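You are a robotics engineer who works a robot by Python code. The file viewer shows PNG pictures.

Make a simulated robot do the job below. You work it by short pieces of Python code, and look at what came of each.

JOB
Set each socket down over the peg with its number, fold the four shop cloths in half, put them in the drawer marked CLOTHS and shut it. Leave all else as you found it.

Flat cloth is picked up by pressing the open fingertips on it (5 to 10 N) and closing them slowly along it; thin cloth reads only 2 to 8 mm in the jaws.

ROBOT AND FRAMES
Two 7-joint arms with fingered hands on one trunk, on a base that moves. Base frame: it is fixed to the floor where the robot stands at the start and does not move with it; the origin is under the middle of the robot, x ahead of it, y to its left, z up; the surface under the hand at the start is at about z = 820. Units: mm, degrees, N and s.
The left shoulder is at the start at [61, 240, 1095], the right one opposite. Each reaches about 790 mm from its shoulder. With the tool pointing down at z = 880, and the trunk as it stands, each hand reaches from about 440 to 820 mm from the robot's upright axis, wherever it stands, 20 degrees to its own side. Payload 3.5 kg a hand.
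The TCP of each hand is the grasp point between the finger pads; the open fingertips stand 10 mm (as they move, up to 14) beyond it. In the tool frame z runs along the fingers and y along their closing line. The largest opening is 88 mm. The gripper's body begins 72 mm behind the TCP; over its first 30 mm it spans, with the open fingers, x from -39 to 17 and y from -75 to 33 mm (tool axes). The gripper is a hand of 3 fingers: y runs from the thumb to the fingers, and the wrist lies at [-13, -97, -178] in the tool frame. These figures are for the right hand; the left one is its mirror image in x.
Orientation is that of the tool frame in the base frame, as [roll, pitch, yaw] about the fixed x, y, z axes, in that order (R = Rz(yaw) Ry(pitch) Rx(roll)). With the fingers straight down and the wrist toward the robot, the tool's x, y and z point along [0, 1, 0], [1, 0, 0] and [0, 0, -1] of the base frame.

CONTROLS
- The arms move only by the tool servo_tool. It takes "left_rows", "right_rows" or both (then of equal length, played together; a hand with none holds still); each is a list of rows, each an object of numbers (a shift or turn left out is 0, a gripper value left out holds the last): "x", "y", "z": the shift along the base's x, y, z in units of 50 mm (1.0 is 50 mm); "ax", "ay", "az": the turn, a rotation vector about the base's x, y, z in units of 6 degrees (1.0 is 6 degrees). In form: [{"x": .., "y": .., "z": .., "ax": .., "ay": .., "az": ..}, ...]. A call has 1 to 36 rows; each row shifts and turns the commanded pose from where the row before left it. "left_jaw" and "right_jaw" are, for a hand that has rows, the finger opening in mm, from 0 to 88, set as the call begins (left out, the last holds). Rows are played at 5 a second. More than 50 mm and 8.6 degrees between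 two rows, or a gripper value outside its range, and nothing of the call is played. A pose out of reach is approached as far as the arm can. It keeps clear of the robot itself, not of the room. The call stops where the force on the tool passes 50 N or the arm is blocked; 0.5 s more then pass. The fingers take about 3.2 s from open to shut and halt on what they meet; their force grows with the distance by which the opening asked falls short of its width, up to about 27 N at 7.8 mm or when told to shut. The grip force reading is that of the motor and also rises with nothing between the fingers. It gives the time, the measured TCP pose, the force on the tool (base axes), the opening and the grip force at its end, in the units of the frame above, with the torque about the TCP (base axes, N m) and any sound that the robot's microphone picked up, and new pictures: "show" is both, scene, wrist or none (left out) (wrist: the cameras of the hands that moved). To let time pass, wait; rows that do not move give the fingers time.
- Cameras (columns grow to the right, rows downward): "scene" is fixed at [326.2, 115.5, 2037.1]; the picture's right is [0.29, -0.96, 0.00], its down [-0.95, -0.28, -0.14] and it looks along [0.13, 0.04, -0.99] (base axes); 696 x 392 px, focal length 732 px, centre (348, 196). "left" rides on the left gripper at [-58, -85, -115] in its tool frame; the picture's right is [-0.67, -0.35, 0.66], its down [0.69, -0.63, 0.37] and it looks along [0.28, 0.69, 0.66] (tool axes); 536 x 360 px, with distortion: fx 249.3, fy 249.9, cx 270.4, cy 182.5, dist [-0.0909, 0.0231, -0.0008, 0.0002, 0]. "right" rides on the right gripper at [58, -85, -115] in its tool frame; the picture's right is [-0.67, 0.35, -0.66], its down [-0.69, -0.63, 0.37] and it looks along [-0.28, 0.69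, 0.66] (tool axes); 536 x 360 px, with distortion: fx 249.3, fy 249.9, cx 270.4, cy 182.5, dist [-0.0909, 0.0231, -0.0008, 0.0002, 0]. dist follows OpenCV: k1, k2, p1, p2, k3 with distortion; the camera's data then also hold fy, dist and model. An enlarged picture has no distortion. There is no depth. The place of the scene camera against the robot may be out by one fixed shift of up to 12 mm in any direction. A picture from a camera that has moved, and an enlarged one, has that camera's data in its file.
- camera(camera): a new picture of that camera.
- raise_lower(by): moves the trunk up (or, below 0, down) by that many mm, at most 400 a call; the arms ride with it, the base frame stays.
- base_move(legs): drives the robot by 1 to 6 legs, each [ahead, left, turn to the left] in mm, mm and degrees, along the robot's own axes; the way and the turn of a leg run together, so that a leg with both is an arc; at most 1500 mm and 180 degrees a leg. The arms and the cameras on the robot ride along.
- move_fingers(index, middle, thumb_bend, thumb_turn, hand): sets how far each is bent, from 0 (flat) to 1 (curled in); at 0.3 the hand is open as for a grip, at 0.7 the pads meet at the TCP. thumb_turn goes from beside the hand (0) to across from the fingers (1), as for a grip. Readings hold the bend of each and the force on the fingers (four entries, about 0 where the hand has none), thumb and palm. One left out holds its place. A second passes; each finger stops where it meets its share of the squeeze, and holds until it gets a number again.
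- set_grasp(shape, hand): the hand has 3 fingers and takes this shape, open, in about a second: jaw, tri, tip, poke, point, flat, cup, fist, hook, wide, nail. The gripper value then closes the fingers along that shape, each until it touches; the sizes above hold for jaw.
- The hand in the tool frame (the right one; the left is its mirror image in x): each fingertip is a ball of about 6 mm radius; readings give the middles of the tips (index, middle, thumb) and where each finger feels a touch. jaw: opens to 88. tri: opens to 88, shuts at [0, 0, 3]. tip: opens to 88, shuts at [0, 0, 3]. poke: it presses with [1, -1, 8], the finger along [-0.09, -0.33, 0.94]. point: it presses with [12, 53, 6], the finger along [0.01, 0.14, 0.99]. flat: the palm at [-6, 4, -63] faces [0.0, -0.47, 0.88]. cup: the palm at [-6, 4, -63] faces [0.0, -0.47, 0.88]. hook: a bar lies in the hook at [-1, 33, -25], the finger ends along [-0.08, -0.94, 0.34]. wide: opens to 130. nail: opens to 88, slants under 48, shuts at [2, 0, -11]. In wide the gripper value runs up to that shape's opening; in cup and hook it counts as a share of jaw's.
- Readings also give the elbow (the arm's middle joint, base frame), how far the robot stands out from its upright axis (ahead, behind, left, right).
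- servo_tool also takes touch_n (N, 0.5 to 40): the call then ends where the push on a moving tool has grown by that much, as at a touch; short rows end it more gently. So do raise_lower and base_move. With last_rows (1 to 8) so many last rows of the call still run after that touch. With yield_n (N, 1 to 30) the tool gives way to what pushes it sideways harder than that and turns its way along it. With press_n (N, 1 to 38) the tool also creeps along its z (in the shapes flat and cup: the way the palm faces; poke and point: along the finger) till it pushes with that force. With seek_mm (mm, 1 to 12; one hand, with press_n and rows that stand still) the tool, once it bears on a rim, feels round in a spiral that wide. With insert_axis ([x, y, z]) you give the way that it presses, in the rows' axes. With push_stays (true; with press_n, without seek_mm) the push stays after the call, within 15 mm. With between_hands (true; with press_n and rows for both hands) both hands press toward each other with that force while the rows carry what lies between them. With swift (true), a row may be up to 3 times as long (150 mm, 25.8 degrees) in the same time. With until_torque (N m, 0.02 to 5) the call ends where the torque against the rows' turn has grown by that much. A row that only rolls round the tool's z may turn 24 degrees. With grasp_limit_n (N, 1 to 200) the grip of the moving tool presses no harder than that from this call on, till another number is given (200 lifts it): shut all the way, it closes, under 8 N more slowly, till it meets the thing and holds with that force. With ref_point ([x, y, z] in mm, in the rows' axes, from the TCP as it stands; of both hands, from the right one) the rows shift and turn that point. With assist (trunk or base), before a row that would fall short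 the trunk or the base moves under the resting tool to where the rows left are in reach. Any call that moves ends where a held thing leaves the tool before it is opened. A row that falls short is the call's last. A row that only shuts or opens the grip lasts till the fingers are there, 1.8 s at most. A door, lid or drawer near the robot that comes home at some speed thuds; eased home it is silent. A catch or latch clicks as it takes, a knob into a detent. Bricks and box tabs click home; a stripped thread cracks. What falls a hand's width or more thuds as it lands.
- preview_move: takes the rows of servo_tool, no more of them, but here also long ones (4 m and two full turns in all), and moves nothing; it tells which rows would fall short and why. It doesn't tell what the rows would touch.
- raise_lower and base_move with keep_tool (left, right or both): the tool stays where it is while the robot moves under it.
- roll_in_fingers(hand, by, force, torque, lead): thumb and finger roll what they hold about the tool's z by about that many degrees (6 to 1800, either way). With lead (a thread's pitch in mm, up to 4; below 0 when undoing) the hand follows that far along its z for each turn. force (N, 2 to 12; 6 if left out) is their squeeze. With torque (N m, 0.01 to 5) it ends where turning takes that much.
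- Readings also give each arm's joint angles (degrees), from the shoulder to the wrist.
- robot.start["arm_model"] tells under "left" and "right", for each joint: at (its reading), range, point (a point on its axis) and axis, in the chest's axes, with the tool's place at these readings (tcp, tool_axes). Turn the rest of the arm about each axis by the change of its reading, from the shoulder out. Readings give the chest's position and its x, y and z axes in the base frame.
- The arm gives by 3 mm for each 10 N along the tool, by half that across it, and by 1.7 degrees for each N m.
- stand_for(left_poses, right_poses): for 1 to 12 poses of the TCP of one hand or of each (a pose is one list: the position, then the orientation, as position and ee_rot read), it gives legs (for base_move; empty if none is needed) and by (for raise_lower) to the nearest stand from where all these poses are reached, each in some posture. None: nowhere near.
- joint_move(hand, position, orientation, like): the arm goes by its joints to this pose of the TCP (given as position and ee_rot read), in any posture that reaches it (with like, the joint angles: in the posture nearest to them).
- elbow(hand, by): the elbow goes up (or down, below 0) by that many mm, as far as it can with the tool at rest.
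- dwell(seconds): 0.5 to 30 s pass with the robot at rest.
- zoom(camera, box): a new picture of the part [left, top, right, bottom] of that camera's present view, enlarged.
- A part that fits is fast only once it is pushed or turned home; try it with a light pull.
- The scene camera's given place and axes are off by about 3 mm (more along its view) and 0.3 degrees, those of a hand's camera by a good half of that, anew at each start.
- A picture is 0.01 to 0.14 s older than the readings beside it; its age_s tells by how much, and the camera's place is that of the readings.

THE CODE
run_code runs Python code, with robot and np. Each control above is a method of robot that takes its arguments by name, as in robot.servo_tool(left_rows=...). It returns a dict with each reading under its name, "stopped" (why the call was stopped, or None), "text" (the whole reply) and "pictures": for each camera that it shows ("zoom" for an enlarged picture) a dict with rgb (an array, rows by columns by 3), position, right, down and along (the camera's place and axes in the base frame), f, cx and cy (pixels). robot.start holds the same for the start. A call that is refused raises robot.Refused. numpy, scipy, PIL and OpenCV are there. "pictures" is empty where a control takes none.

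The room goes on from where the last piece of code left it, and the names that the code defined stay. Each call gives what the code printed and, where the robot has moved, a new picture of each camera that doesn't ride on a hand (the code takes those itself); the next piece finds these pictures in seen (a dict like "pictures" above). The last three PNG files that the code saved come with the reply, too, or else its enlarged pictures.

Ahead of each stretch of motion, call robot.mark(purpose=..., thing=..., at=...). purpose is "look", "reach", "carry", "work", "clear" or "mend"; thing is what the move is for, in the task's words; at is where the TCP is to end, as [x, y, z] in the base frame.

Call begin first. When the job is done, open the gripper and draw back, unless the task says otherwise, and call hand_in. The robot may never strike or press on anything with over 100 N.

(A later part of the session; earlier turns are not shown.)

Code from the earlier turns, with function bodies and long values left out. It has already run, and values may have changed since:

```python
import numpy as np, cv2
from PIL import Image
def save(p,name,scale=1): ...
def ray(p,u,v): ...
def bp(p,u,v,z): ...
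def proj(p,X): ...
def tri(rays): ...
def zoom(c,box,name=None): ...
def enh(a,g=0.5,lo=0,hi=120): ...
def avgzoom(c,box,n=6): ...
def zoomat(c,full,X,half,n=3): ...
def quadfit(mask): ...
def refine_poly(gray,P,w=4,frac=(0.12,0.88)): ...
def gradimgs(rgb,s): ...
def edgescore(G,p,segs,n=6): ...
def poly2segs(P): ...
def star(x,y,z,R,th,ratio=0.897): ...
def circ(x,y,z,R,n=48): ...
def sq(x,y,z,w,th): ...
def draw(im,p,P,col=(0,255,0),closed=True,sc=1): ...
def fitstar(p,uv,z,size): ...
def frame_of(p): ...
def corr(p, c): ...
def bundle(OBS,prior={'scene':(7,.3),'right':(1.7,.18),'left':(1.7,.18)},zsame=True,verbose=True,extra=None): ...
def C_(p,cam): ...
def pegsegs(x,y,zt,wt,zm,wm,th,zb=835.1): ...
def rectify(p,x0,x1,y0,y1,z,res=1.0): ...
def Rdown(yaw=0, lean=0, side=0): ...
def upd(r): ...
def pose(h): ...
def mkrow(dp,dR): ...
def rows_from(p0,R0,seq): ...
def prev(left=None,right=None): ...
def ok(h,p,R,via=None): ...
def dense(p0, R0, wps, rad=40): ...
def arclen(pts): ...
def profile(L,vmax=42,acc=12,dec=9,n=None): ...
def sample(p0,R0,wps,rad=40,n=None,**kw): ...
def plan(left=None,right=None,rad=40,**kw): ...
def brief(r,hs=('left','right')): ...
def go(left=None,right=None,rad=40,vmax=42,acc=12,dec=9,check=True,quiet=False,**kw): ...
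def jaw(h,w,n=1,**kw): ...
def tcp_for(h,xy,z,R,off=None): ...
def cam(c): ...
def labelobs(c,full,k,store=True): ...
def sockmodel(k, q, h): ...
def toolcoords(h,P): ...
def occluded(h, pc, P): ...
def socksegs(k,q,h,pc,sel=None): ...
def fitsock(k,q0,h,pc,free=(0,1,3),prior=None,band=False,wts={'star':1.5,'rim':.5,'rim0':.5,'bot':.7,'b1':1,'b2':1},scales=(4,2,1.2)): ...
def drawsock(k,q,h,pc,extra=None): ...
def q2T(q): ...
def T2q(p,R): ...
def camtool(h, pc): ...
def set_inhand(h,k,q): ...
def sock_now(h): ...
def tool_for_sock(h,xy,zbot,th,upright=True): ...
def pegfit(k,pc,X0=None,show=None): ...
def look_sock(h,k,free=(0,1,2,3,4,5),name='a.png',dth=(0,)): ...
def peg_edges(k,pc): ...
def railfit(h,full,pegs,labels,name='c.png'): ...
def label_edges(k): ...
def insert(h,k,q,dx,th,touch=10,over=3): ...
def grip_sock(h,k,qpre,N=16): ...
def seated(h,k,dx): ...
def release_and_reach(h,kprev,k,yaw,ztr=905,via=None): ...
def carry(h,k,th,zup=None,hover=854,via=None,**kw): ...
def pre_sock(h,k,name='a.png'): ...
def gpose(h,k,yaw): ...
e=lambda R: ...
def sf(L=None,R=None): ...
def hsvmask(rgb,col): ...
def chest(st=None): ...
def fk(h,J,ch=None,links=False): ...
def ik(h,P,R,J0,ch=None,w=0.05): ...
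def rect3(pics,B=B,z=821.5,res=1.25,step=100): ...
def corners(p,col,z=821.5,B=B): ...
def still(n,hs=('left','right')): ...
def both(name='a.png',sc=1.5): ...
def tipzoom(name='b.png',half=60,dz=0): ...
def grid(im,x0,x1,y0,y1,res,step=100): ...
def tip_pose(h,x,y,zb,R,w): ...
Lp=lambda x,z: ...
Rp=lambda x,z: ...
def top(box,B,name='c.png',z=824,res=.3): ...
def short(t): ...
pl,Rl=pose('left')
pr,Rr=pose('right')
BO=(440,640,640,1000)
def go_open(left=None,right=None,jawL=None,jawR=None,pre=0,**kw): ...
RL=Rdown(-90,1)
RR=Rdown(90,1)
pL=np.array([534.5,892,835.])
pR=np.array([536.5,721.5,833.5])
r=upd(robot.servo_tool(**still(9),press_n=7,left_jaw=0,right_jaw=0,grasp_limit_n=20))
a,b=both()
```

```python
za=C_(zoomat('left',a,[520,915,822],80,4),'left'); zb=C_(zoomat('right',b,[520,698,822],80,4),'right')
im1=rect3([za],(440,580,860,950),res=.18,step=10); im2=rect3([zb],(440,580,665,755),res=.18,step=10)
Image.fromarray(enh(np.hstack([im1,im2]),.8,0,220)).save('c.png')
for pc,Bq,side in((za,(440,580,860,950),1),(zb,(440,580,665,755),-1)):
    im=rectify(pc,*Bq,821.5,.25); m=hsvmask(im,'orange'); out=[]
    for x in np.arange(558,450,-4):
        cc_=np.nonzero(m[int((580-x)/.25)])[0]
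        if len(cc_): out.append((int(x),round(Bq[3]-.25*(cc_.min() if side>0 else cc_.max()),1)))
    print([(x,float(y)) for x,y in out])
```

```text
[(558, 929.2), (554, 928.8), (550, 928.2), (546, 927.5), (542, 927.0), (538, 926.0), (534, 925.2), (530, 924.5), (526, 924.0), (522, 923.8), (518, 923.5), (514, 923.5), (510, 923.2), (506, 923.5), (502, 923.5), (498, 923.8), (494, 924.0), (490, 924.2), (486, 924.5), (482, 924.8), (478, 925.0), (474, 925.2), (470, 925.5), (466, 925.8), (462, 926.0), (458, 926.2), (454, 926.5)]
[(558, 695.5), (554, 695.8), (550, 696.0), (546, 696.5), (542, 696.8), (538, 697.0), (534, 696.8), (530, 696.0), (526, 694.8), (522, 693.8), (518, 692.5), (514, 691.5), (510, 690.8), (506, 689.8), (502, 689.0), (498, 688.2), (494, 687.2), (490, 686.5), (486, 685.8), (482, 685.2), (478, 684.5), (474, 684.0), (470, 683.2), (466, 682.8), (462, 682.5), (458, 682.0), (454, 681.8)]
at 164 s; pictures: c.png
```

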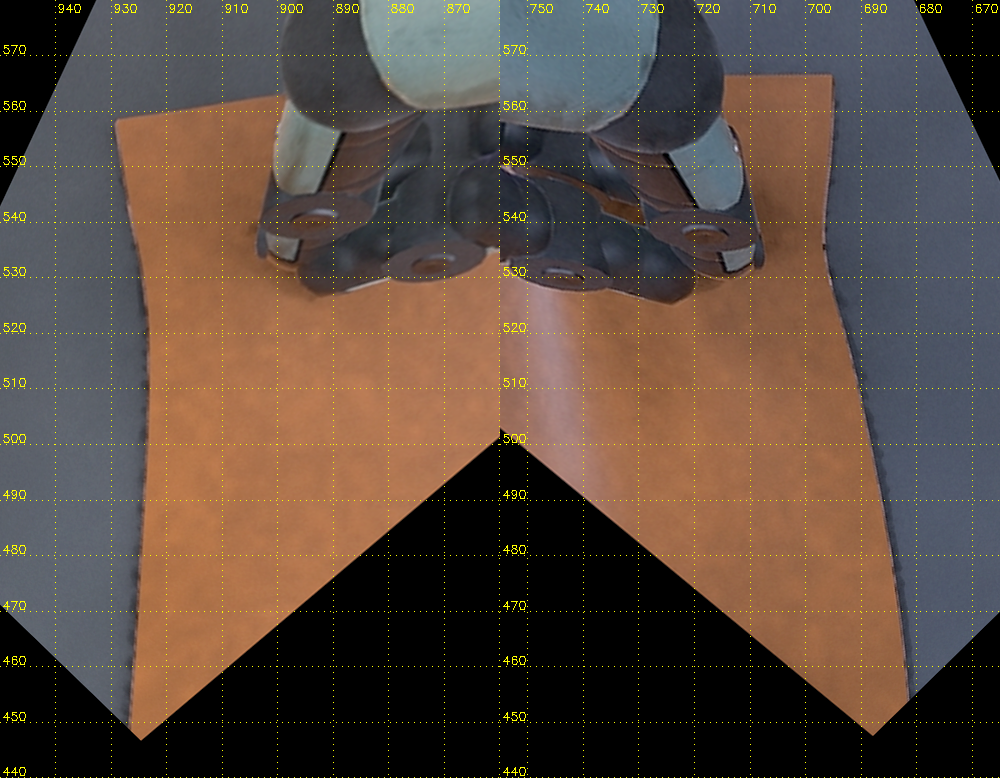

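```python
f=lambda s,x,z,yw=4,lean=0:((x,808+s*95,z),Rdown(-s*yw,lean))
for X in (455,485,515,545):
  for lean in(0,-15):
    seq=lambda s:[f(s,535,880,45),f(s,530,860),f(s,530,832),f(s,480,960),f(s,X+10,1075),f(s,X-20,1050),f(s,X-128,935,4,lean),f(s,X-32,838)]
    print(X,lean,short(prev(left=seq(1),right=seq(-1))))
pts=[(327,935),(425,838),(460,1075),(633,831),(600,935)]
print(sf([f(1,*p) for p in pts],[f(-1,*p) for p in pts]))
```

```text
455 0 ['left hand would fall short: row 7, 8 (row 7: joint 4 at its end (1 is at the shoulder); short by 77.0 mm and 0.0 degrees; another posture of the arm r', 'right hand would fall short: row 7, 8 (row 7: joint 4, 6 at its end (1 is at the shoulder); short by 79.0 mm and 0.0 degrees; another posture of the a']
455 -15 ['left hand would fall short: row 7 (row 7: joint 4 at its end (1 is at the shoulder); short by 17.0 mm and 2.0 degrees; another posture of the arm reac', 'right hand would fall short: row 7 (row 7: joint 4, 6 at its end (1 is at the shoulder); short by 21.0 mm and 2.0 degrees; another posture of the arm ']
485 0 ['left hand would fall short: row 7 (row 7: joint 4, 6 at its end (1 is at the shoulder); short by 39.0 mm and 0.0 degrees; another posture of the arm r', 'right hand would fall short: row 7 (row 7: joint 4 at its end (1 is at the shoulder); short by 46.0 mm and 0.0 degrees; another posture of the arm rea']
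485 -15 ['every row is in reach']
515 0 ['every row is in reach']
515 -15 ['every row is in reach']
545 0 ['every row is in reach']
545 -15 ['every row is in reach']
legs: [[-75.0, 0.0, 0.0]] by: -100.0
at 164 s; pictures: scene
```

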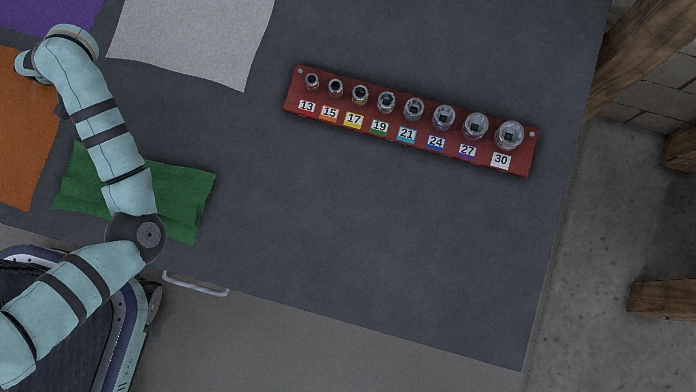

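```python
RL=Rdown(-4,-0.5);RR=Rdown(4,-0.5)
robot.mark(purpose='mend',thing='orange shop cloth, far corners',at=[529,810,831])
pl,Rl=pose('left');pr,Rr=pose('right')
r=go(left=[(pl+[0,0,22],Rl),((527,897,858),RL)],right=[(pr+[0,0,22],Rr),((530,724,858),RR)],left_jaw=50,right_jaw=50,rad=14,vmax=44)
a,b=both()
Image.fromarray(enh(np.hstack([rect3([a],(440,600,800,960),res=.25,step=10),rect3([b],(440,600,660,820),res=.25,step=10)]),.8,0,220)).save('c.png')
```

```text
t 168.1 stopped: None
  left [528.0, 897.5, 857.8] [-179.5, -0.1, 86.0] F [-0.3, -1.6, 1.6] w 49.5 gf 0.0 J [55.8, 32.4, -37.2, 113.1, 68.2, -121.5, 95.9]
  right [530.3, 723.7, 856.0] [-179.5, 0.1, 94.0] F [-0.3, 0.3, 1.8] w 49.8 gf 0.0 J [56.5, 33.2, -38.4, 112.7, 68.1, -120.5, 96.8]
  > left joints allow a turn about the tool's z of: [160.0, -30.0]
  > right joints allow a turn about the tool's z of: [30.0, -160.0]
at 168 s; pictures: scene, a.png, c.png
```

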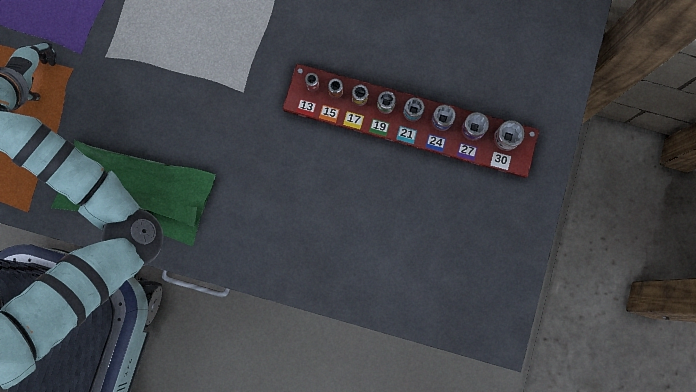

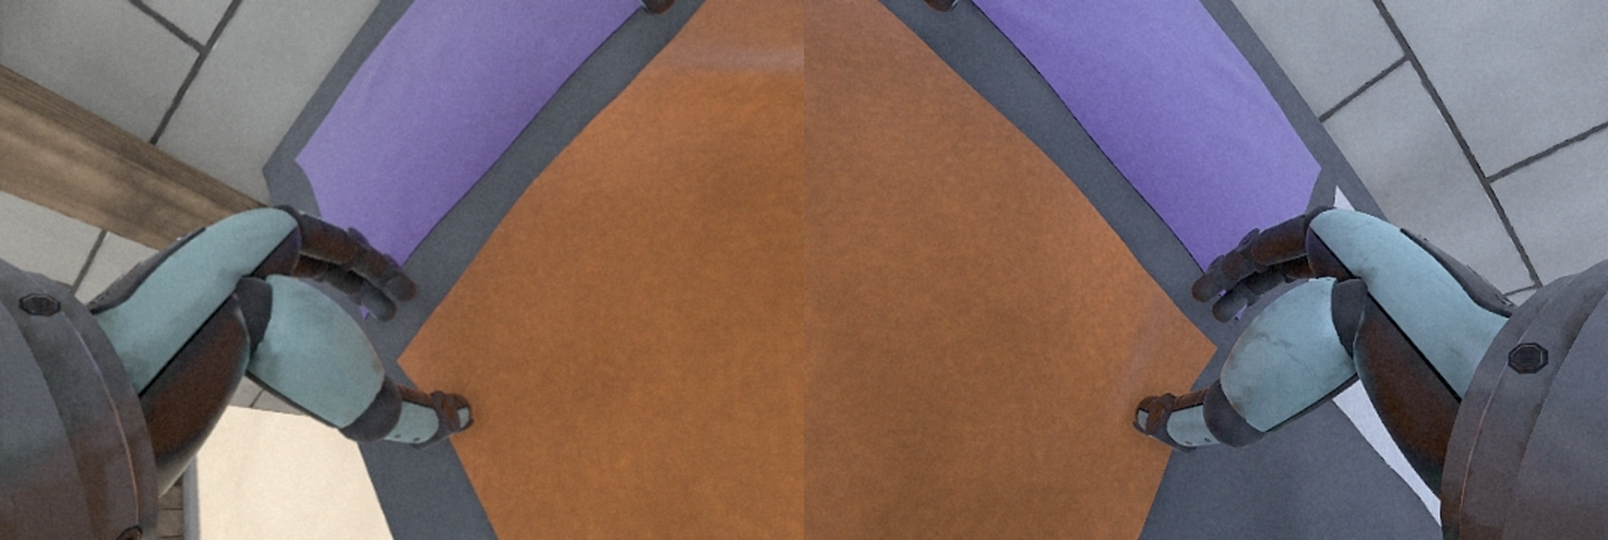

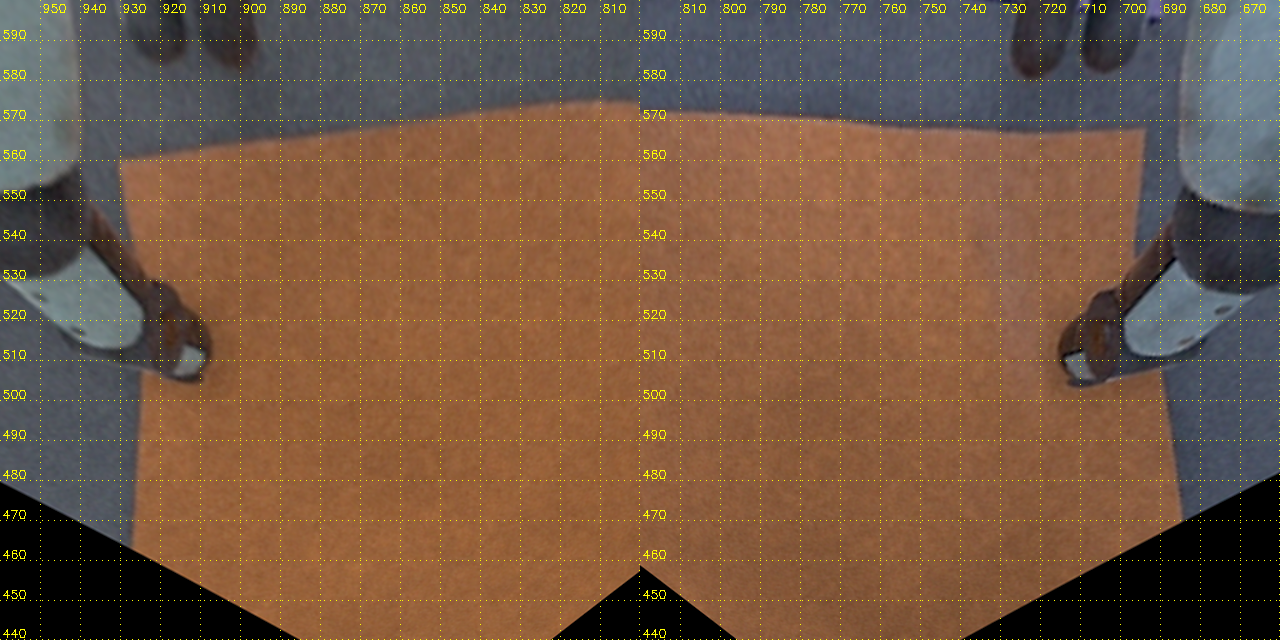

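```python
def press_close(N=7,lim=20,n=11,hs=('left','right')):
    for i in range(2):
        r=upd(robot.servo_tool(**still(5 if i==0 else 3,hs),press_n=N))
        if min(r[h+'_contact_force'][2] for h in hs)>N-2: break
    brief(r,hs); print([r[h+'_fingertips'] for h in hs])
    r=upd(robot.servo_tool(**still(n,hs),press_n=N,**{h+'_jaw':0 for h in hs},grasp_limit_n=lim)); brief(r,hs)
    print([r[h+'_fingertips'] for h in hs],[r[h+'_bend'] for h in hs]); return r
r=go(left=[((529,898,833),RL)],right=[((531.5,723.5,831.7),RR)],vmax=12,acc=6,dec=4)
r=press_close()
a,b=both(); tipzoom('b.png',half=60,dz=-5)
```

```text
t 169.9 stopped: None
  left [528.7, 896.8, 833.4] [-179.5, -0.1, 86.0] F [-1.7, -0.2, 1.5] w 49.5 gf 0.1 J [53.5, 32.0, -38.9, 111.6, 63.0, -116.5, 93.0]
  right [530.7, 723.3, 831.7] [-179.3, -0.3, 94.0] F [-1.9, -0.1, 1.5] w 50.2 gf 0.1 J [54.0, 33.1, -39.8, 111.4, 63.3, -115.2, 93.8]
  > left joints allow a turn about the tool's z of: [170.0, -60.0]
  > right joints allow a turn about the tool's z of: [60.0, -170.0]
t 171.4 stopped: None
  left [528.6, 897.2, 831.7] [-179.9, -0.1, 86.0] F [0.5, -1.5, 7.4] w 49.2 gf 0.0 J [53.2, 32.0, -39.1, 111.5, 61.9, -115.6, 92.6]
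  right [530.6, 723.5, 830.6] [-179.7, -0.3, 94.1] F [-1.1, 1.4, 7.9] w 48.8 gf 0.0 J [53.7, 33.1, -40.0, 111.3, 62.4, -114.4, 93.3]
  > left joints allow a turn about the tool's z of: [170.0, -40.0]
  > right joints allow a turn about the tool's z of: [40.0, -170.0]
[[[-5.1, 31.6, 2.9], [8.8, 31.5, 3.5], [0.4, -31.6, 2.2]], [[4.7, 30.3, 2.6], [-9.5, 31.0, 3.4], [0.1, -32.5, 1.7]]]
t 175.8 stopped: stopped in row 1 (left hand): the held thing left the tool; the commanded pose is now the measured one
  left [529.6, 897.1, 832.1] [-179.8, -0.1, 86.1] F [1.4, -1.0, 0.7] w 5.0 gf 0.1 J [53.3, 32.0, -39.0, 111.5, 62.1, -115.7, 92.7]
  right [531.9, 723.0, 831.2] [-179.5, -0.3, 94.0] F [0.0, 0.2, 3.6] w 2.6 gf 0.1 J [53.9, 33.1, -39.8, 111.2, 62.7, -114.6, 93.4]
  > left joints allow a turn about the tool's z of: [170.0, -40.0]
  > right joints allow a turn about the tool's z of: [40.0, -170.0]
  > stopped in row 1 (left hand): the held thing left the tool; the commanded pose is now the measured one
[[[-6.4, 19.5, 2.8], [8.9, 16.9, 3.4], [-0.7, 3.7, 1.4]], [[5.2, 16.1, 3.0], [-9.5, 17.6, 3.3], [0.4, 0.5, 2.0]]] [[0.58, 0.59, 0.7, 1.0], [0.61, 0.6, 0.32, 1.0]]
at 177 s; pictures: scene, a.png, b.png
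```

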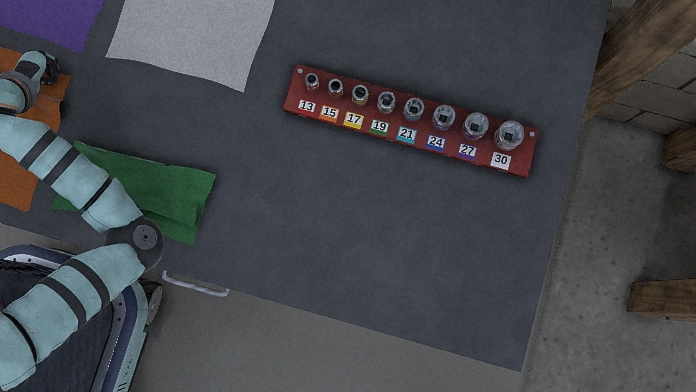

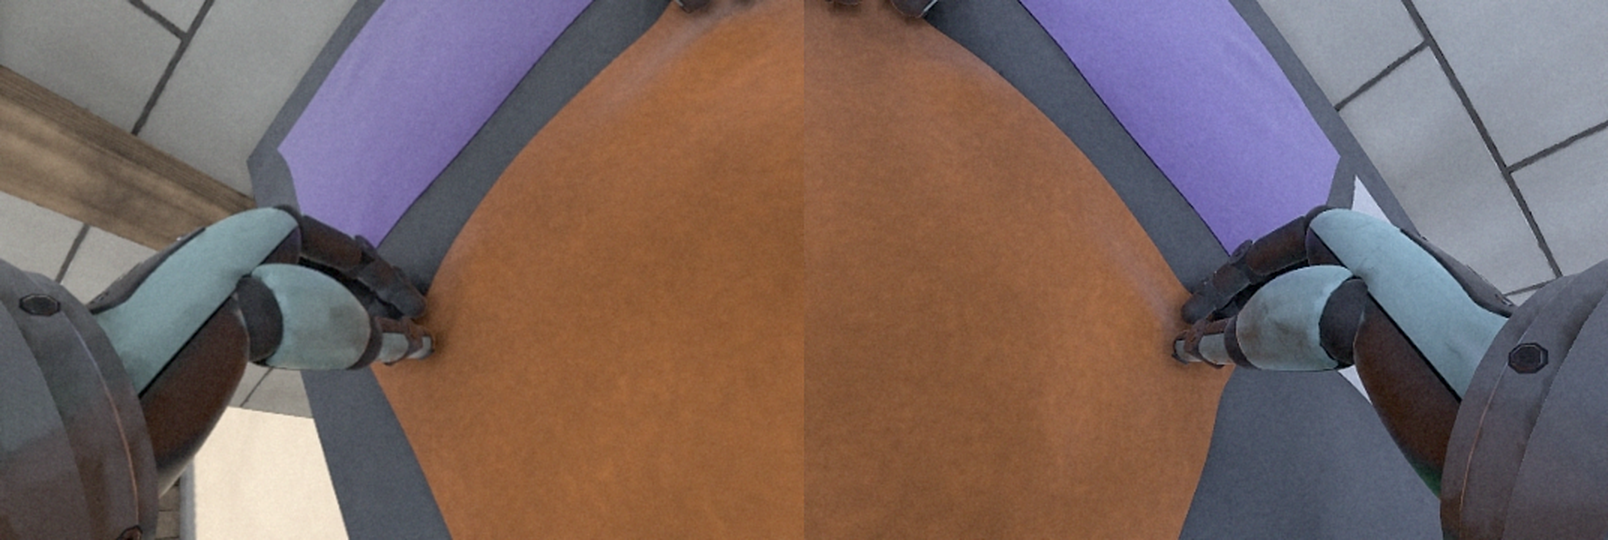

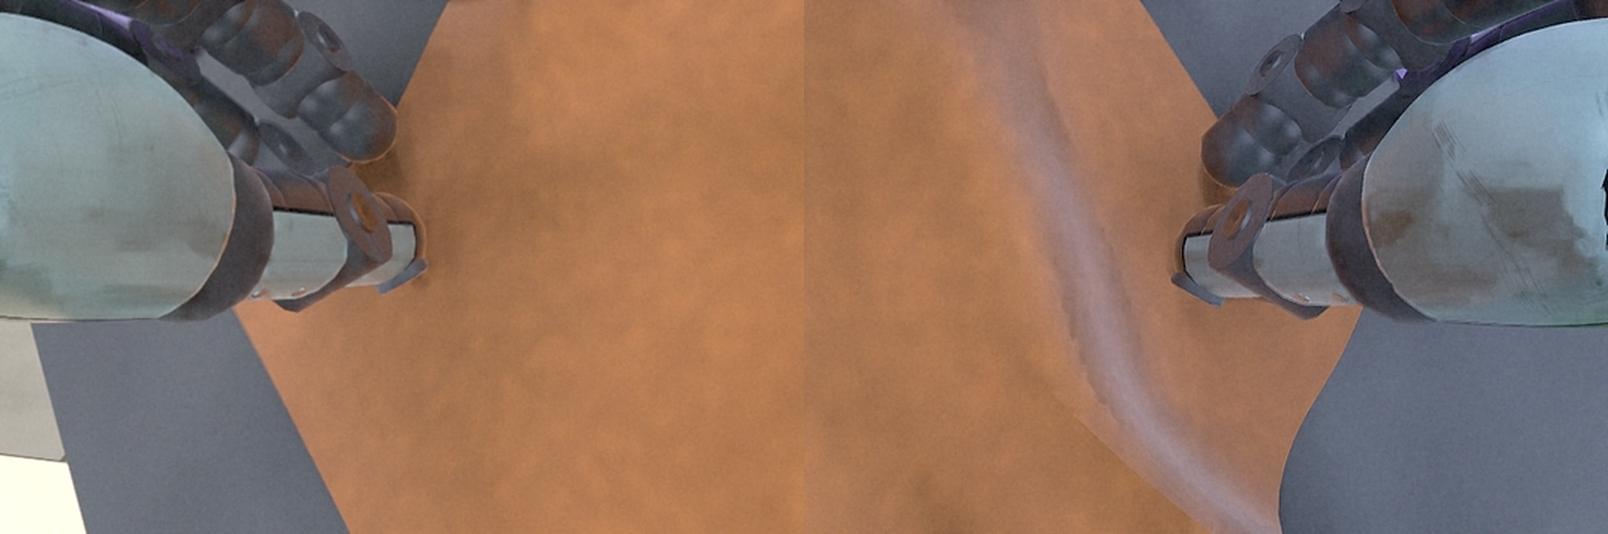

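```python
r=upd(robot.servo_tool(**still(4),left_jaw=0,right_jaw=0,grasp_limit_n=15)); brief(r); print([r[h+'_fingertips'] for h in('left','right')],r['left_wrist_torque'],r['right_wrist_torque'])
pl,Rl=pose('left');pr,Rr=pose('right')
r=go(left=[(pl+[0,0,22],Rl)],right=[(pr+[0,0,22],Rr)],vmax=8,acc=5,dec=5)
a,b=both(); tipzoom('b.png',half=60,dz=-5)
```

```text
t 178.4 stopped: None
  left [529.7, 897.2, 831.7] [-179.8, -0.1, 86.1] F [-1.0, -1.9, 0.2] w 0.0 gf 15.4 J [53.3, 32.0, -39.0, 111.5, 62.1, -115.7, 92.7]
  right [531.8, 723.0, 830.5] [-179.4, -0.3, 94.0] F [-1.3, 1.2, 1.8] w 0.0 gf 14.8 J [53.9, 33.1, -39.8, 111.1, 62.7, -114.6, 93.4]
  > left joints allow a turn about the tool's z of: [170.0, -40.0]
  > right joints allow a turn about the tool's z of: [40.0, -170.0]
[[[-6.3, 15.9, 3.7], [8.5, 2.4, 0.0], [-0.3, 10.8, -1.1]], [[5.4, 13.8, 2.9], [-9.1, 3.1, 2.0], [-0.6, 8.5, -0.9]]] [0.22, -0.23, 0.06] [0.0, 0.05, -0.11]
t 179.7 stopped: None
  left [530.1, 897.0, 853.2] [-179.8, -0.1, 86.0] F [-1.5, -1.5, -0.3] w 4.3 gf 0.0 J [55.3, 32.0, -37.5, 112.5, 66.5, -120.2, 94.9]
  right [531.9, 723.0, 852.0] [-179.4, -0.3, 94.0] F [-2.3, -0.5, 1.2] w 4.6 gf 3.4 J [55.9, 33.2, -38.3, 112.3, 67.1, -119.0, 95.6]
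  > left joints allow a turn about the tool's z of: [160.0, -30.0]
  > right joints allow a turn about the tool's z of: [30.0, -160.0]
at 180 s; pictures: scene, a.png, b.png
```

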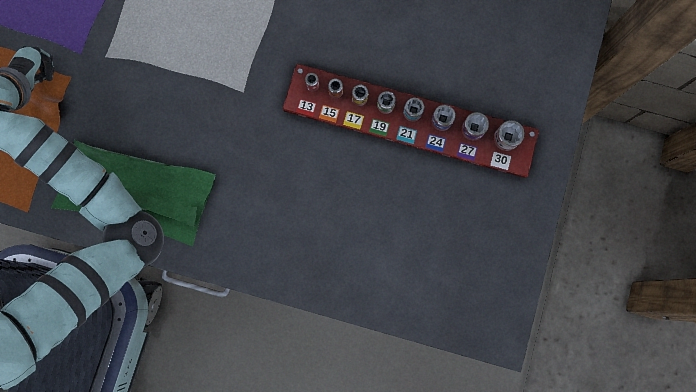

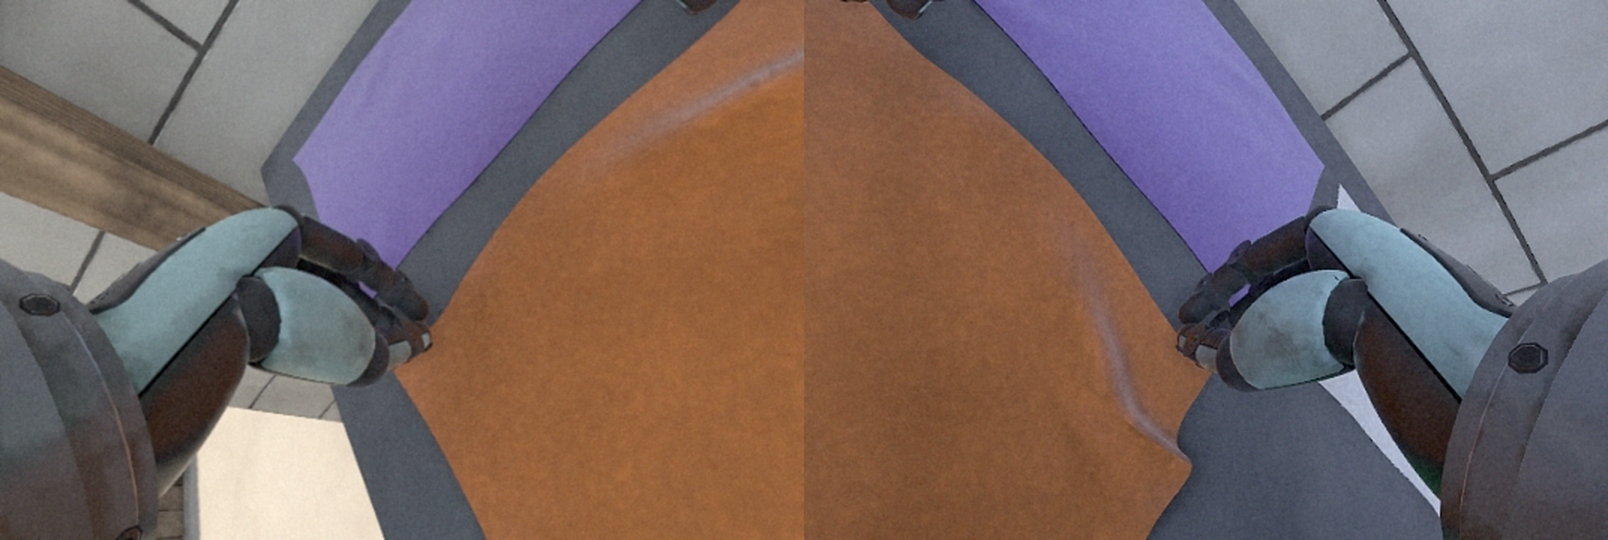

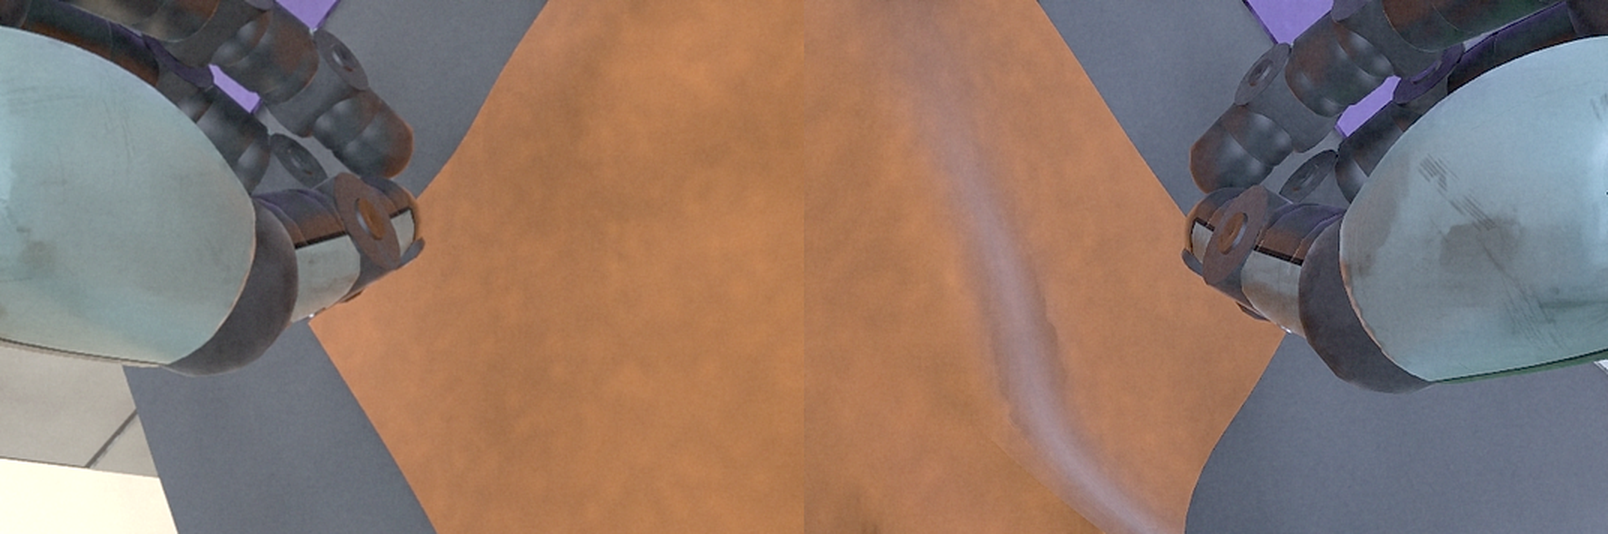

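```python
BO=(400,600,660,960)
S=C_(avgzoom('scene',[0,30,130,200],3),'scene')
Image.fromarray(enh(np.hstack([rect3([a],(400,600,740,960),res=.4,step=20),rect3([b],(400,600,660,880),res=.4,step=20),rect3([S],(400,600,660,860),res=.4,step=20)]),.8,0,220)).save('c.png')
za=zoomat('right',b,[490,700,825],70,3); zb=zoomat('left',a,[500,760,825],70,3)
Image.fromarray(np.hstack([enh(zb['rgb'][:356],1,20,200),enh(za['rgb'][:356],1,20,200)])).resize((1608,534),Image.LANCZOS).save('b.png')
```

```text
at 180 s; pictures: c.png, b.png
```

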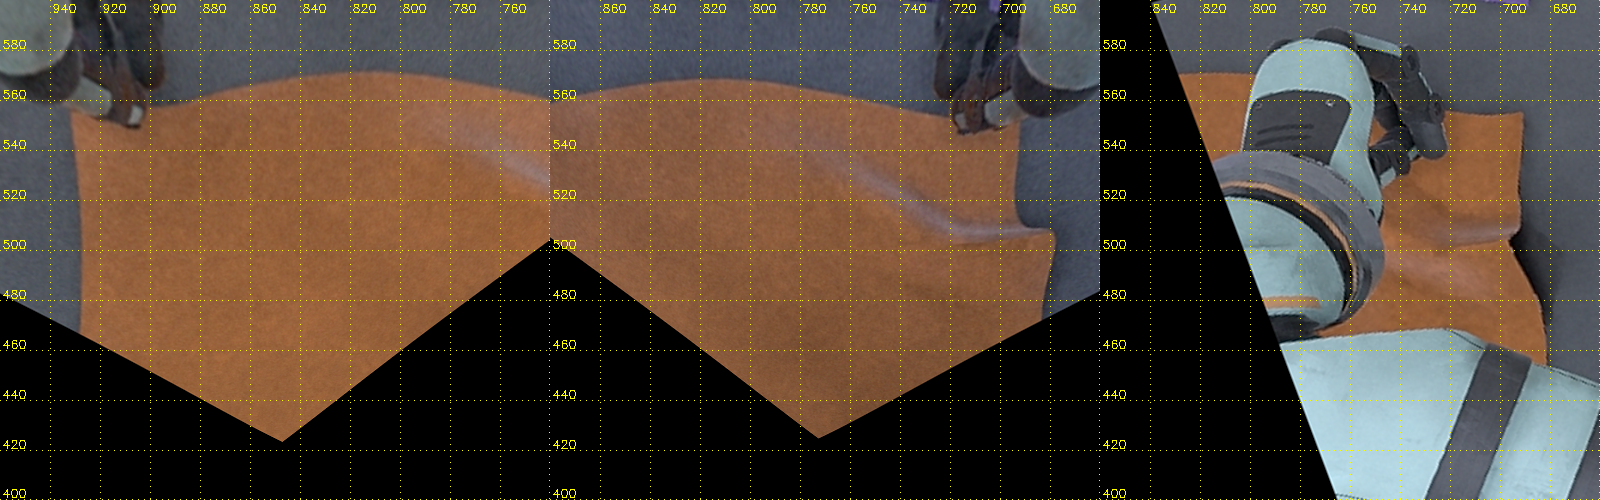

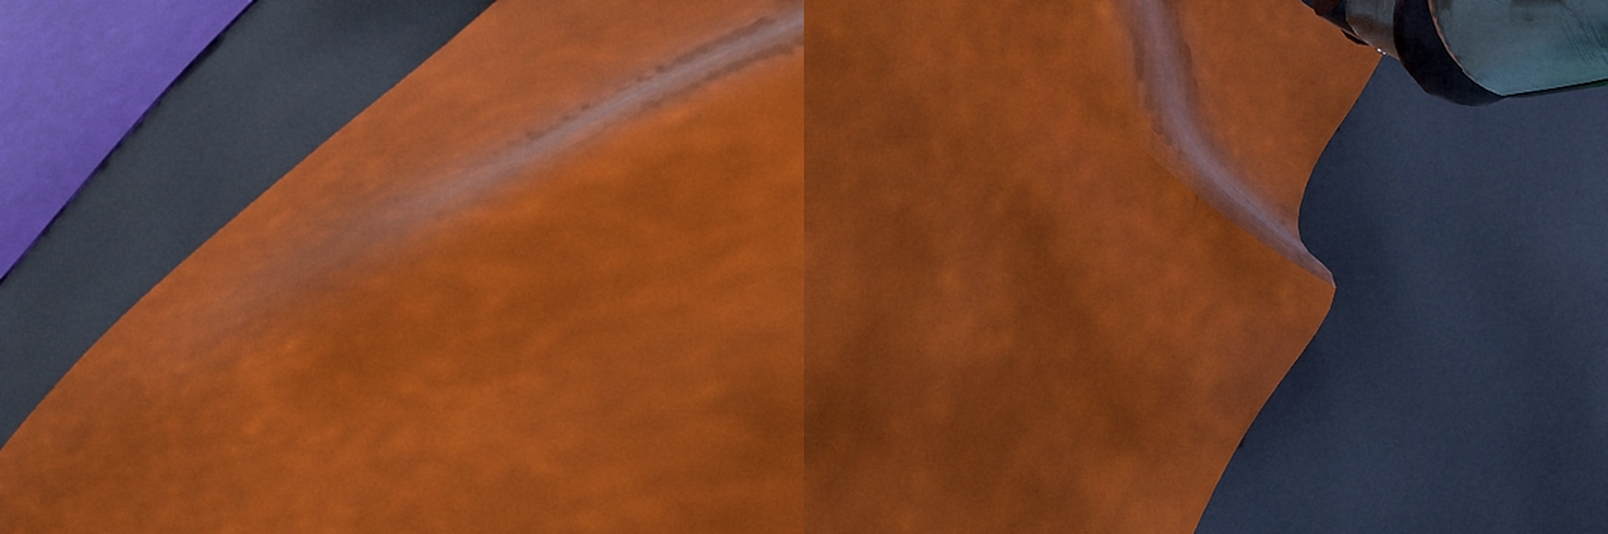

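```python
RL=Rdown(-4,0.6);RR=Rdown(4,0.6)
robot.mark(purpose='mend',thing='orange shop cloth, far corners',at=[523,810,831])
r=go_open(left=[((521,898,850),RL),((521,898,833),RL)],right=[((524,723.5,850),RR),((524,723.5,831.7),RR)],jawL=48,jawR=48,pre=5,rad=6,vmax=7,acc=5,dec=4)
r=upd(robot.servo_tool(**still(4),press_n=6)); brief(r); print([r[h+'_fingertips'] for h in('left','right')],r['left_wrist_torque'],r['right_wrist_torque'])
tipzoom('c.png',half=70,dz=-5)
r=upd(robot.servo_tool(**still(4),left_jaw=22,right_jaw=22,grasp_limit_n=20)); brief(r); print([r[h+'_fingertips'] for h in('left','right')],r['left_wrist_torque'],r['right_wrist_torque'])
tipzoom('b.png',half=70,dz=-5); a,b=both()
```

```text
t 183.0 stopped: None
  left [520.6, 898.8, 833.1] [179.3, 0.1, 86.1] F [-1.1, 0.0, 1.6] w 48.2 gf 0.1 J [52.0, 32.6, -39.1, 114.3, 61.7, -116.8, 94.1]
  right [523.8, 724.3, 831.5] [179.6, 0.0, 94.1] F [-1.0, 0.1, 2.0] w 47.5 gf 0.0 J [53.1, 33.1, -40.3, 113.4, 62.0, -116.1, 95.1]
  > left joints allow a turn about the tool's z of: [180.0, -60.0]
  > right joints allow a turn about the tool's z of: [60.0, -180.0]
t 184.1 stopped: None
  left [520.6, 898.1, 831.5] [179.3, 0.1, 86.0] F [0.0, 0.7, 5.9] w 47.9 gf 0.1 J [51.9, 32.5, -39.2, 114.0, 61.1, -116.2, 93.8]
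  right [523.8, 723.6, 830.6] [179.6, 0.0, 94.1] F [-0.2, 1.1, 4.5] w 47.5 gf 0.0 J [53.0, 33.2, -40.3, 113.2, 61.7, -115.6, 94.7]
  > left joints allow a turn about the tool's z of: [180.0, -40.0]
  > right joints allow a turn about the tool's z of: [40.0, -300.0]
[[[-5.1, 29.2, 2.2], [9.5, 30.2, 3.3], [0.3, -30.7, 2.8]], [[4.9, 30.0, 2.8], [-8.9, 29.5, 2.5], [-0.5, -29.8, 3.2]]] [-0.17, 0.06, -0.1] [0.0, 0.13, 0.19]
t 186.0 stopped: None
  left [520.6, 898.3, 830.8] [179.3, 0.1, 86.1] F [0.6, -0.6, 2.8] w 11.9 gf 1.2 J [51.8, 32.5, -39.3, 114.0, 61.1, -116.2, 93.8]
  right [524.1, 723.8, 829.9] [179.3, 0.0, 94.1] F [0.6, -0.2, 3.4] w 10.6 gf 0.8 J [52.9, 33.2, -40.5, 113.3, 61.2, -115.4, 94.7]
  > left joints allow a turn about the tool's z of: [180.0, -40.0]
  > right joints allow a turn about the tool's z of: [40.0, -300.0]
[[[-6.0, 8.0, 1.8], [8.3, 11.1, 1.5], [-0.4, -9.0, 1.5]], [[5.0, 7.3, 2.0], [-9.1, 11.1, 3.4], [0.6, -9.3, 1.8]]] [0.03, 0.07, 0.0] [0.06, 0.12, 0.17]
at 186 s; pictures: scene, c.png, b.png, a.png
```

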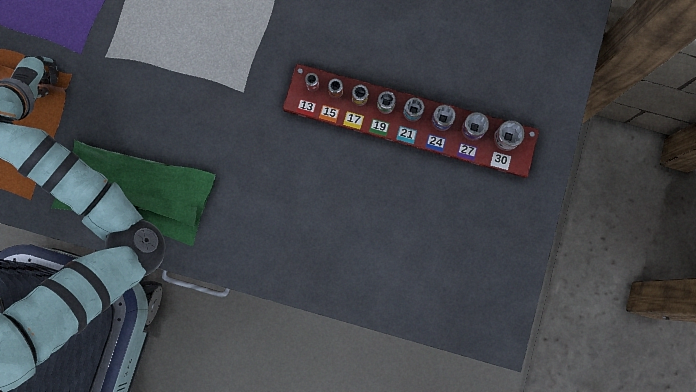

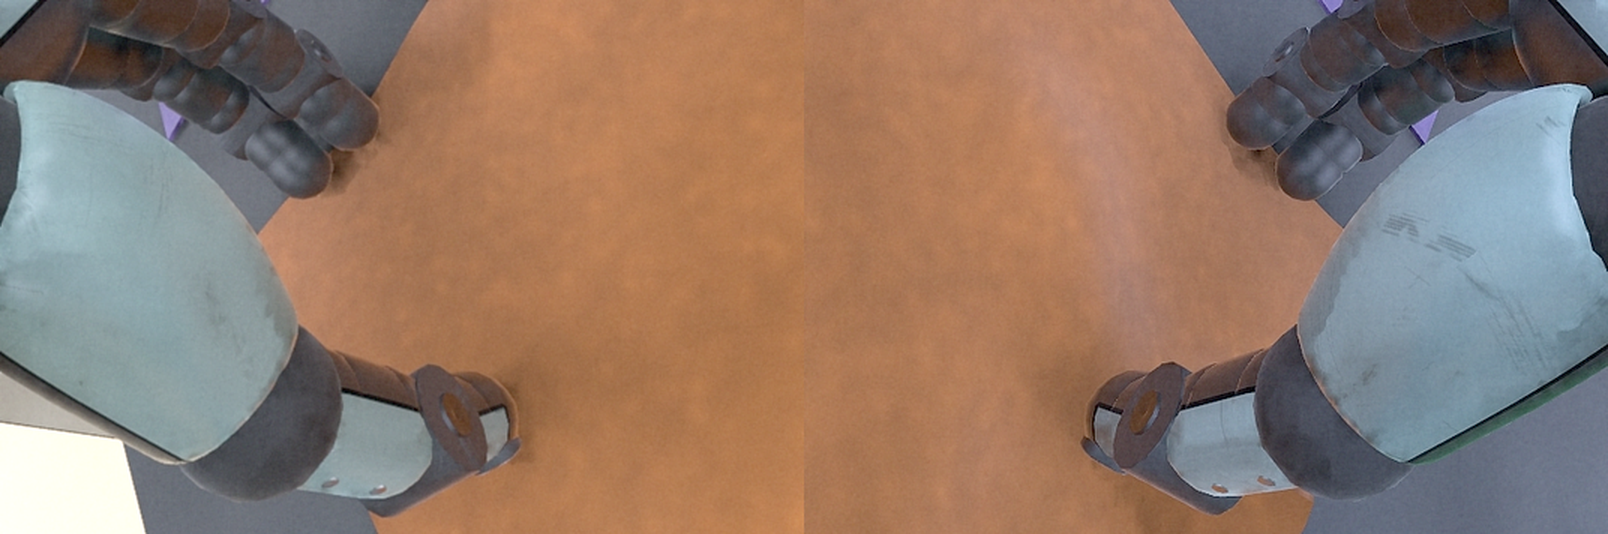

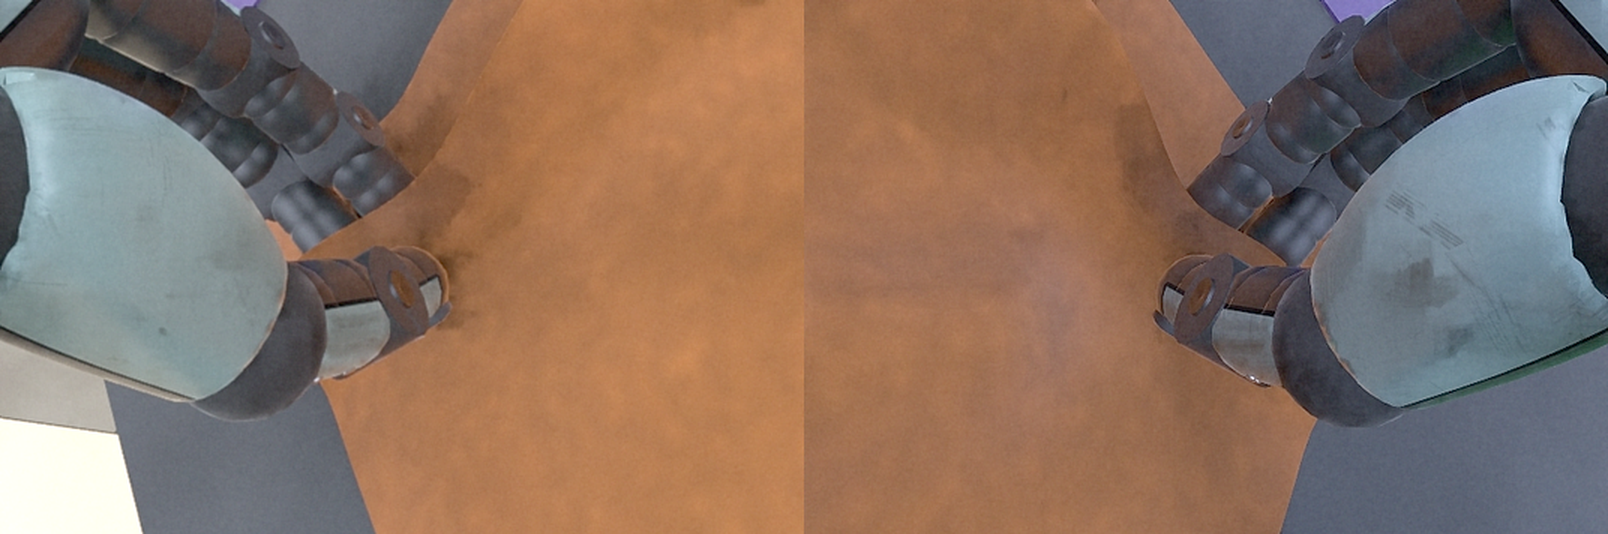

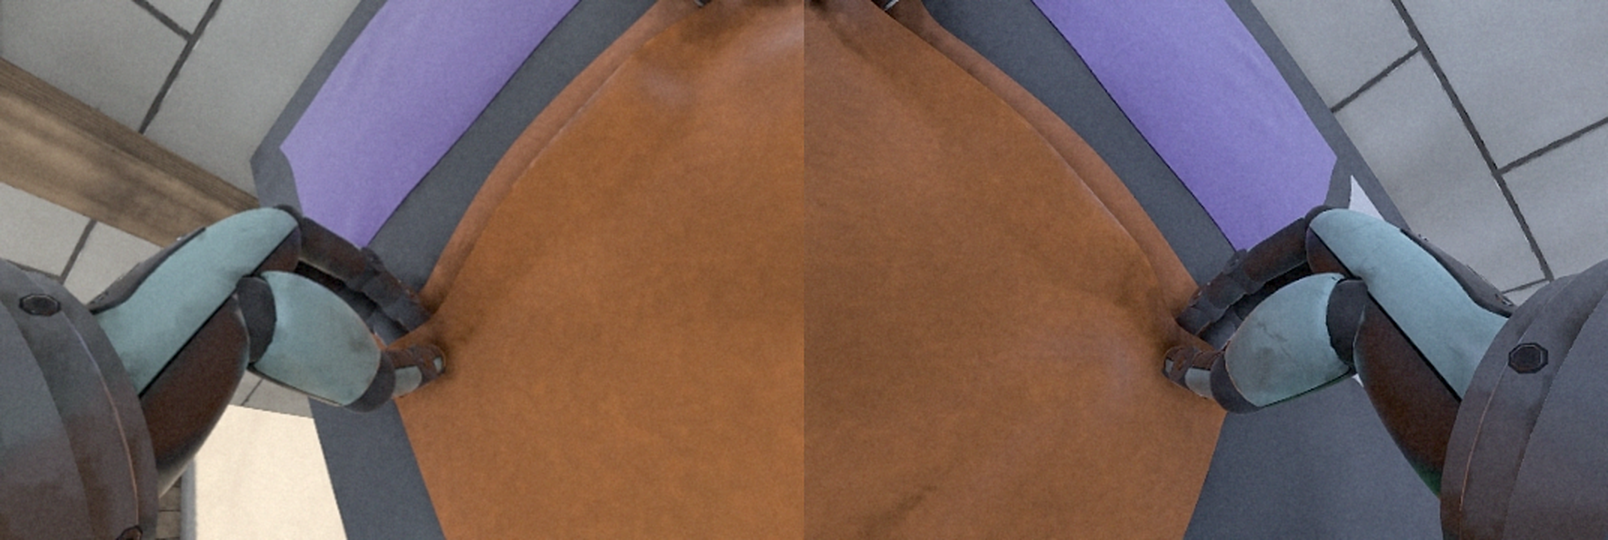

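```python
r=upd(robot.servo_tool(**still(4),left_jaw=0,right_jaw=0,grasp_limit_n=14)); brief(r); print([r[h+'_fingertips'] for h in('left','right')],[r[h+'_finger forces'] for h in('left','right')])
tipzoom('c.png',half=70,dz=-5)
robot.mark(purpose='work',thing='orange shop cloth',at=[450,810,838])
pl,Rl=pose('left');pr,Rr=pose('right')
r=go(left=[(pl+[-4,0,30],Rl)],right=[(pr+[-4,0,31],Rr)],vmax=10,acc=5,dec=6)
a,b=both(); tipzoom('b.png',half=60,dz=-5)
```

```text
t 187.5 stopped: None
  left [520.5, 898.6, 830.8] [179.3, 0.1, 86.1] F [-0.1, -1.1, 3.9] w 5.9 gf 13.6 J [51.8, 32.5, -39.3, 114.0, 61.1, -116.2, 93.8]
  right [523.8, 724.7, 829.8] [179.3, 0.0, 94.1] F [-0.4, 2.6, 3.2] w 5.3 gf 14.2 J [52.9, 33.2, -40.5, 113.3, 61.2, -115.3, 94.7]
  > left joints allow a turn about the tool's z of: [180.0, -40.0]
  > right joints allow a turn about the tool's z of: [40.0, -300.0]
[[[-5.7, 7.3, 1.9], [8.8, 5.8, 1.7], [-0.8, -4.7, 0.3]], [[4.1, 7.5, 3.4], [-8.4, 6.0, 1.0], [-0.5, -4.0, 0.8]]] [[0.0, 0.0, 0.1, 0.1, 0.0, 0.1], [0.0, 0.0, 0.0, 0.0, 0.0, 0.1]]
t 189.0 stopped: None
  left [516.5, 898.4, 860.6] [179.3, 0.1, 86.0] F [0.5, -1.5, 0.3] w 4.6 gf 14.2 J [54.3, 32.6, -37.0, 116.6, 67.9, -123.5, 97.9]
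  right [519.7, 723.7, 859.5] [179.4, 0.0, 94.1] F [-1.1, 0.3, 0.7] w 5.3 gf 14.1 J [55.3, 33.3, -38.3, 116.0, 68.0, -122.6, 98.8]
  > left joints allow a turn about the tool's z of: [160.0, -30.0]
  > right joints allow a turn about the tool's z of: [30.0, -160.0]
at 189 s; pictures: scene, c.png, a.png, b.png
```

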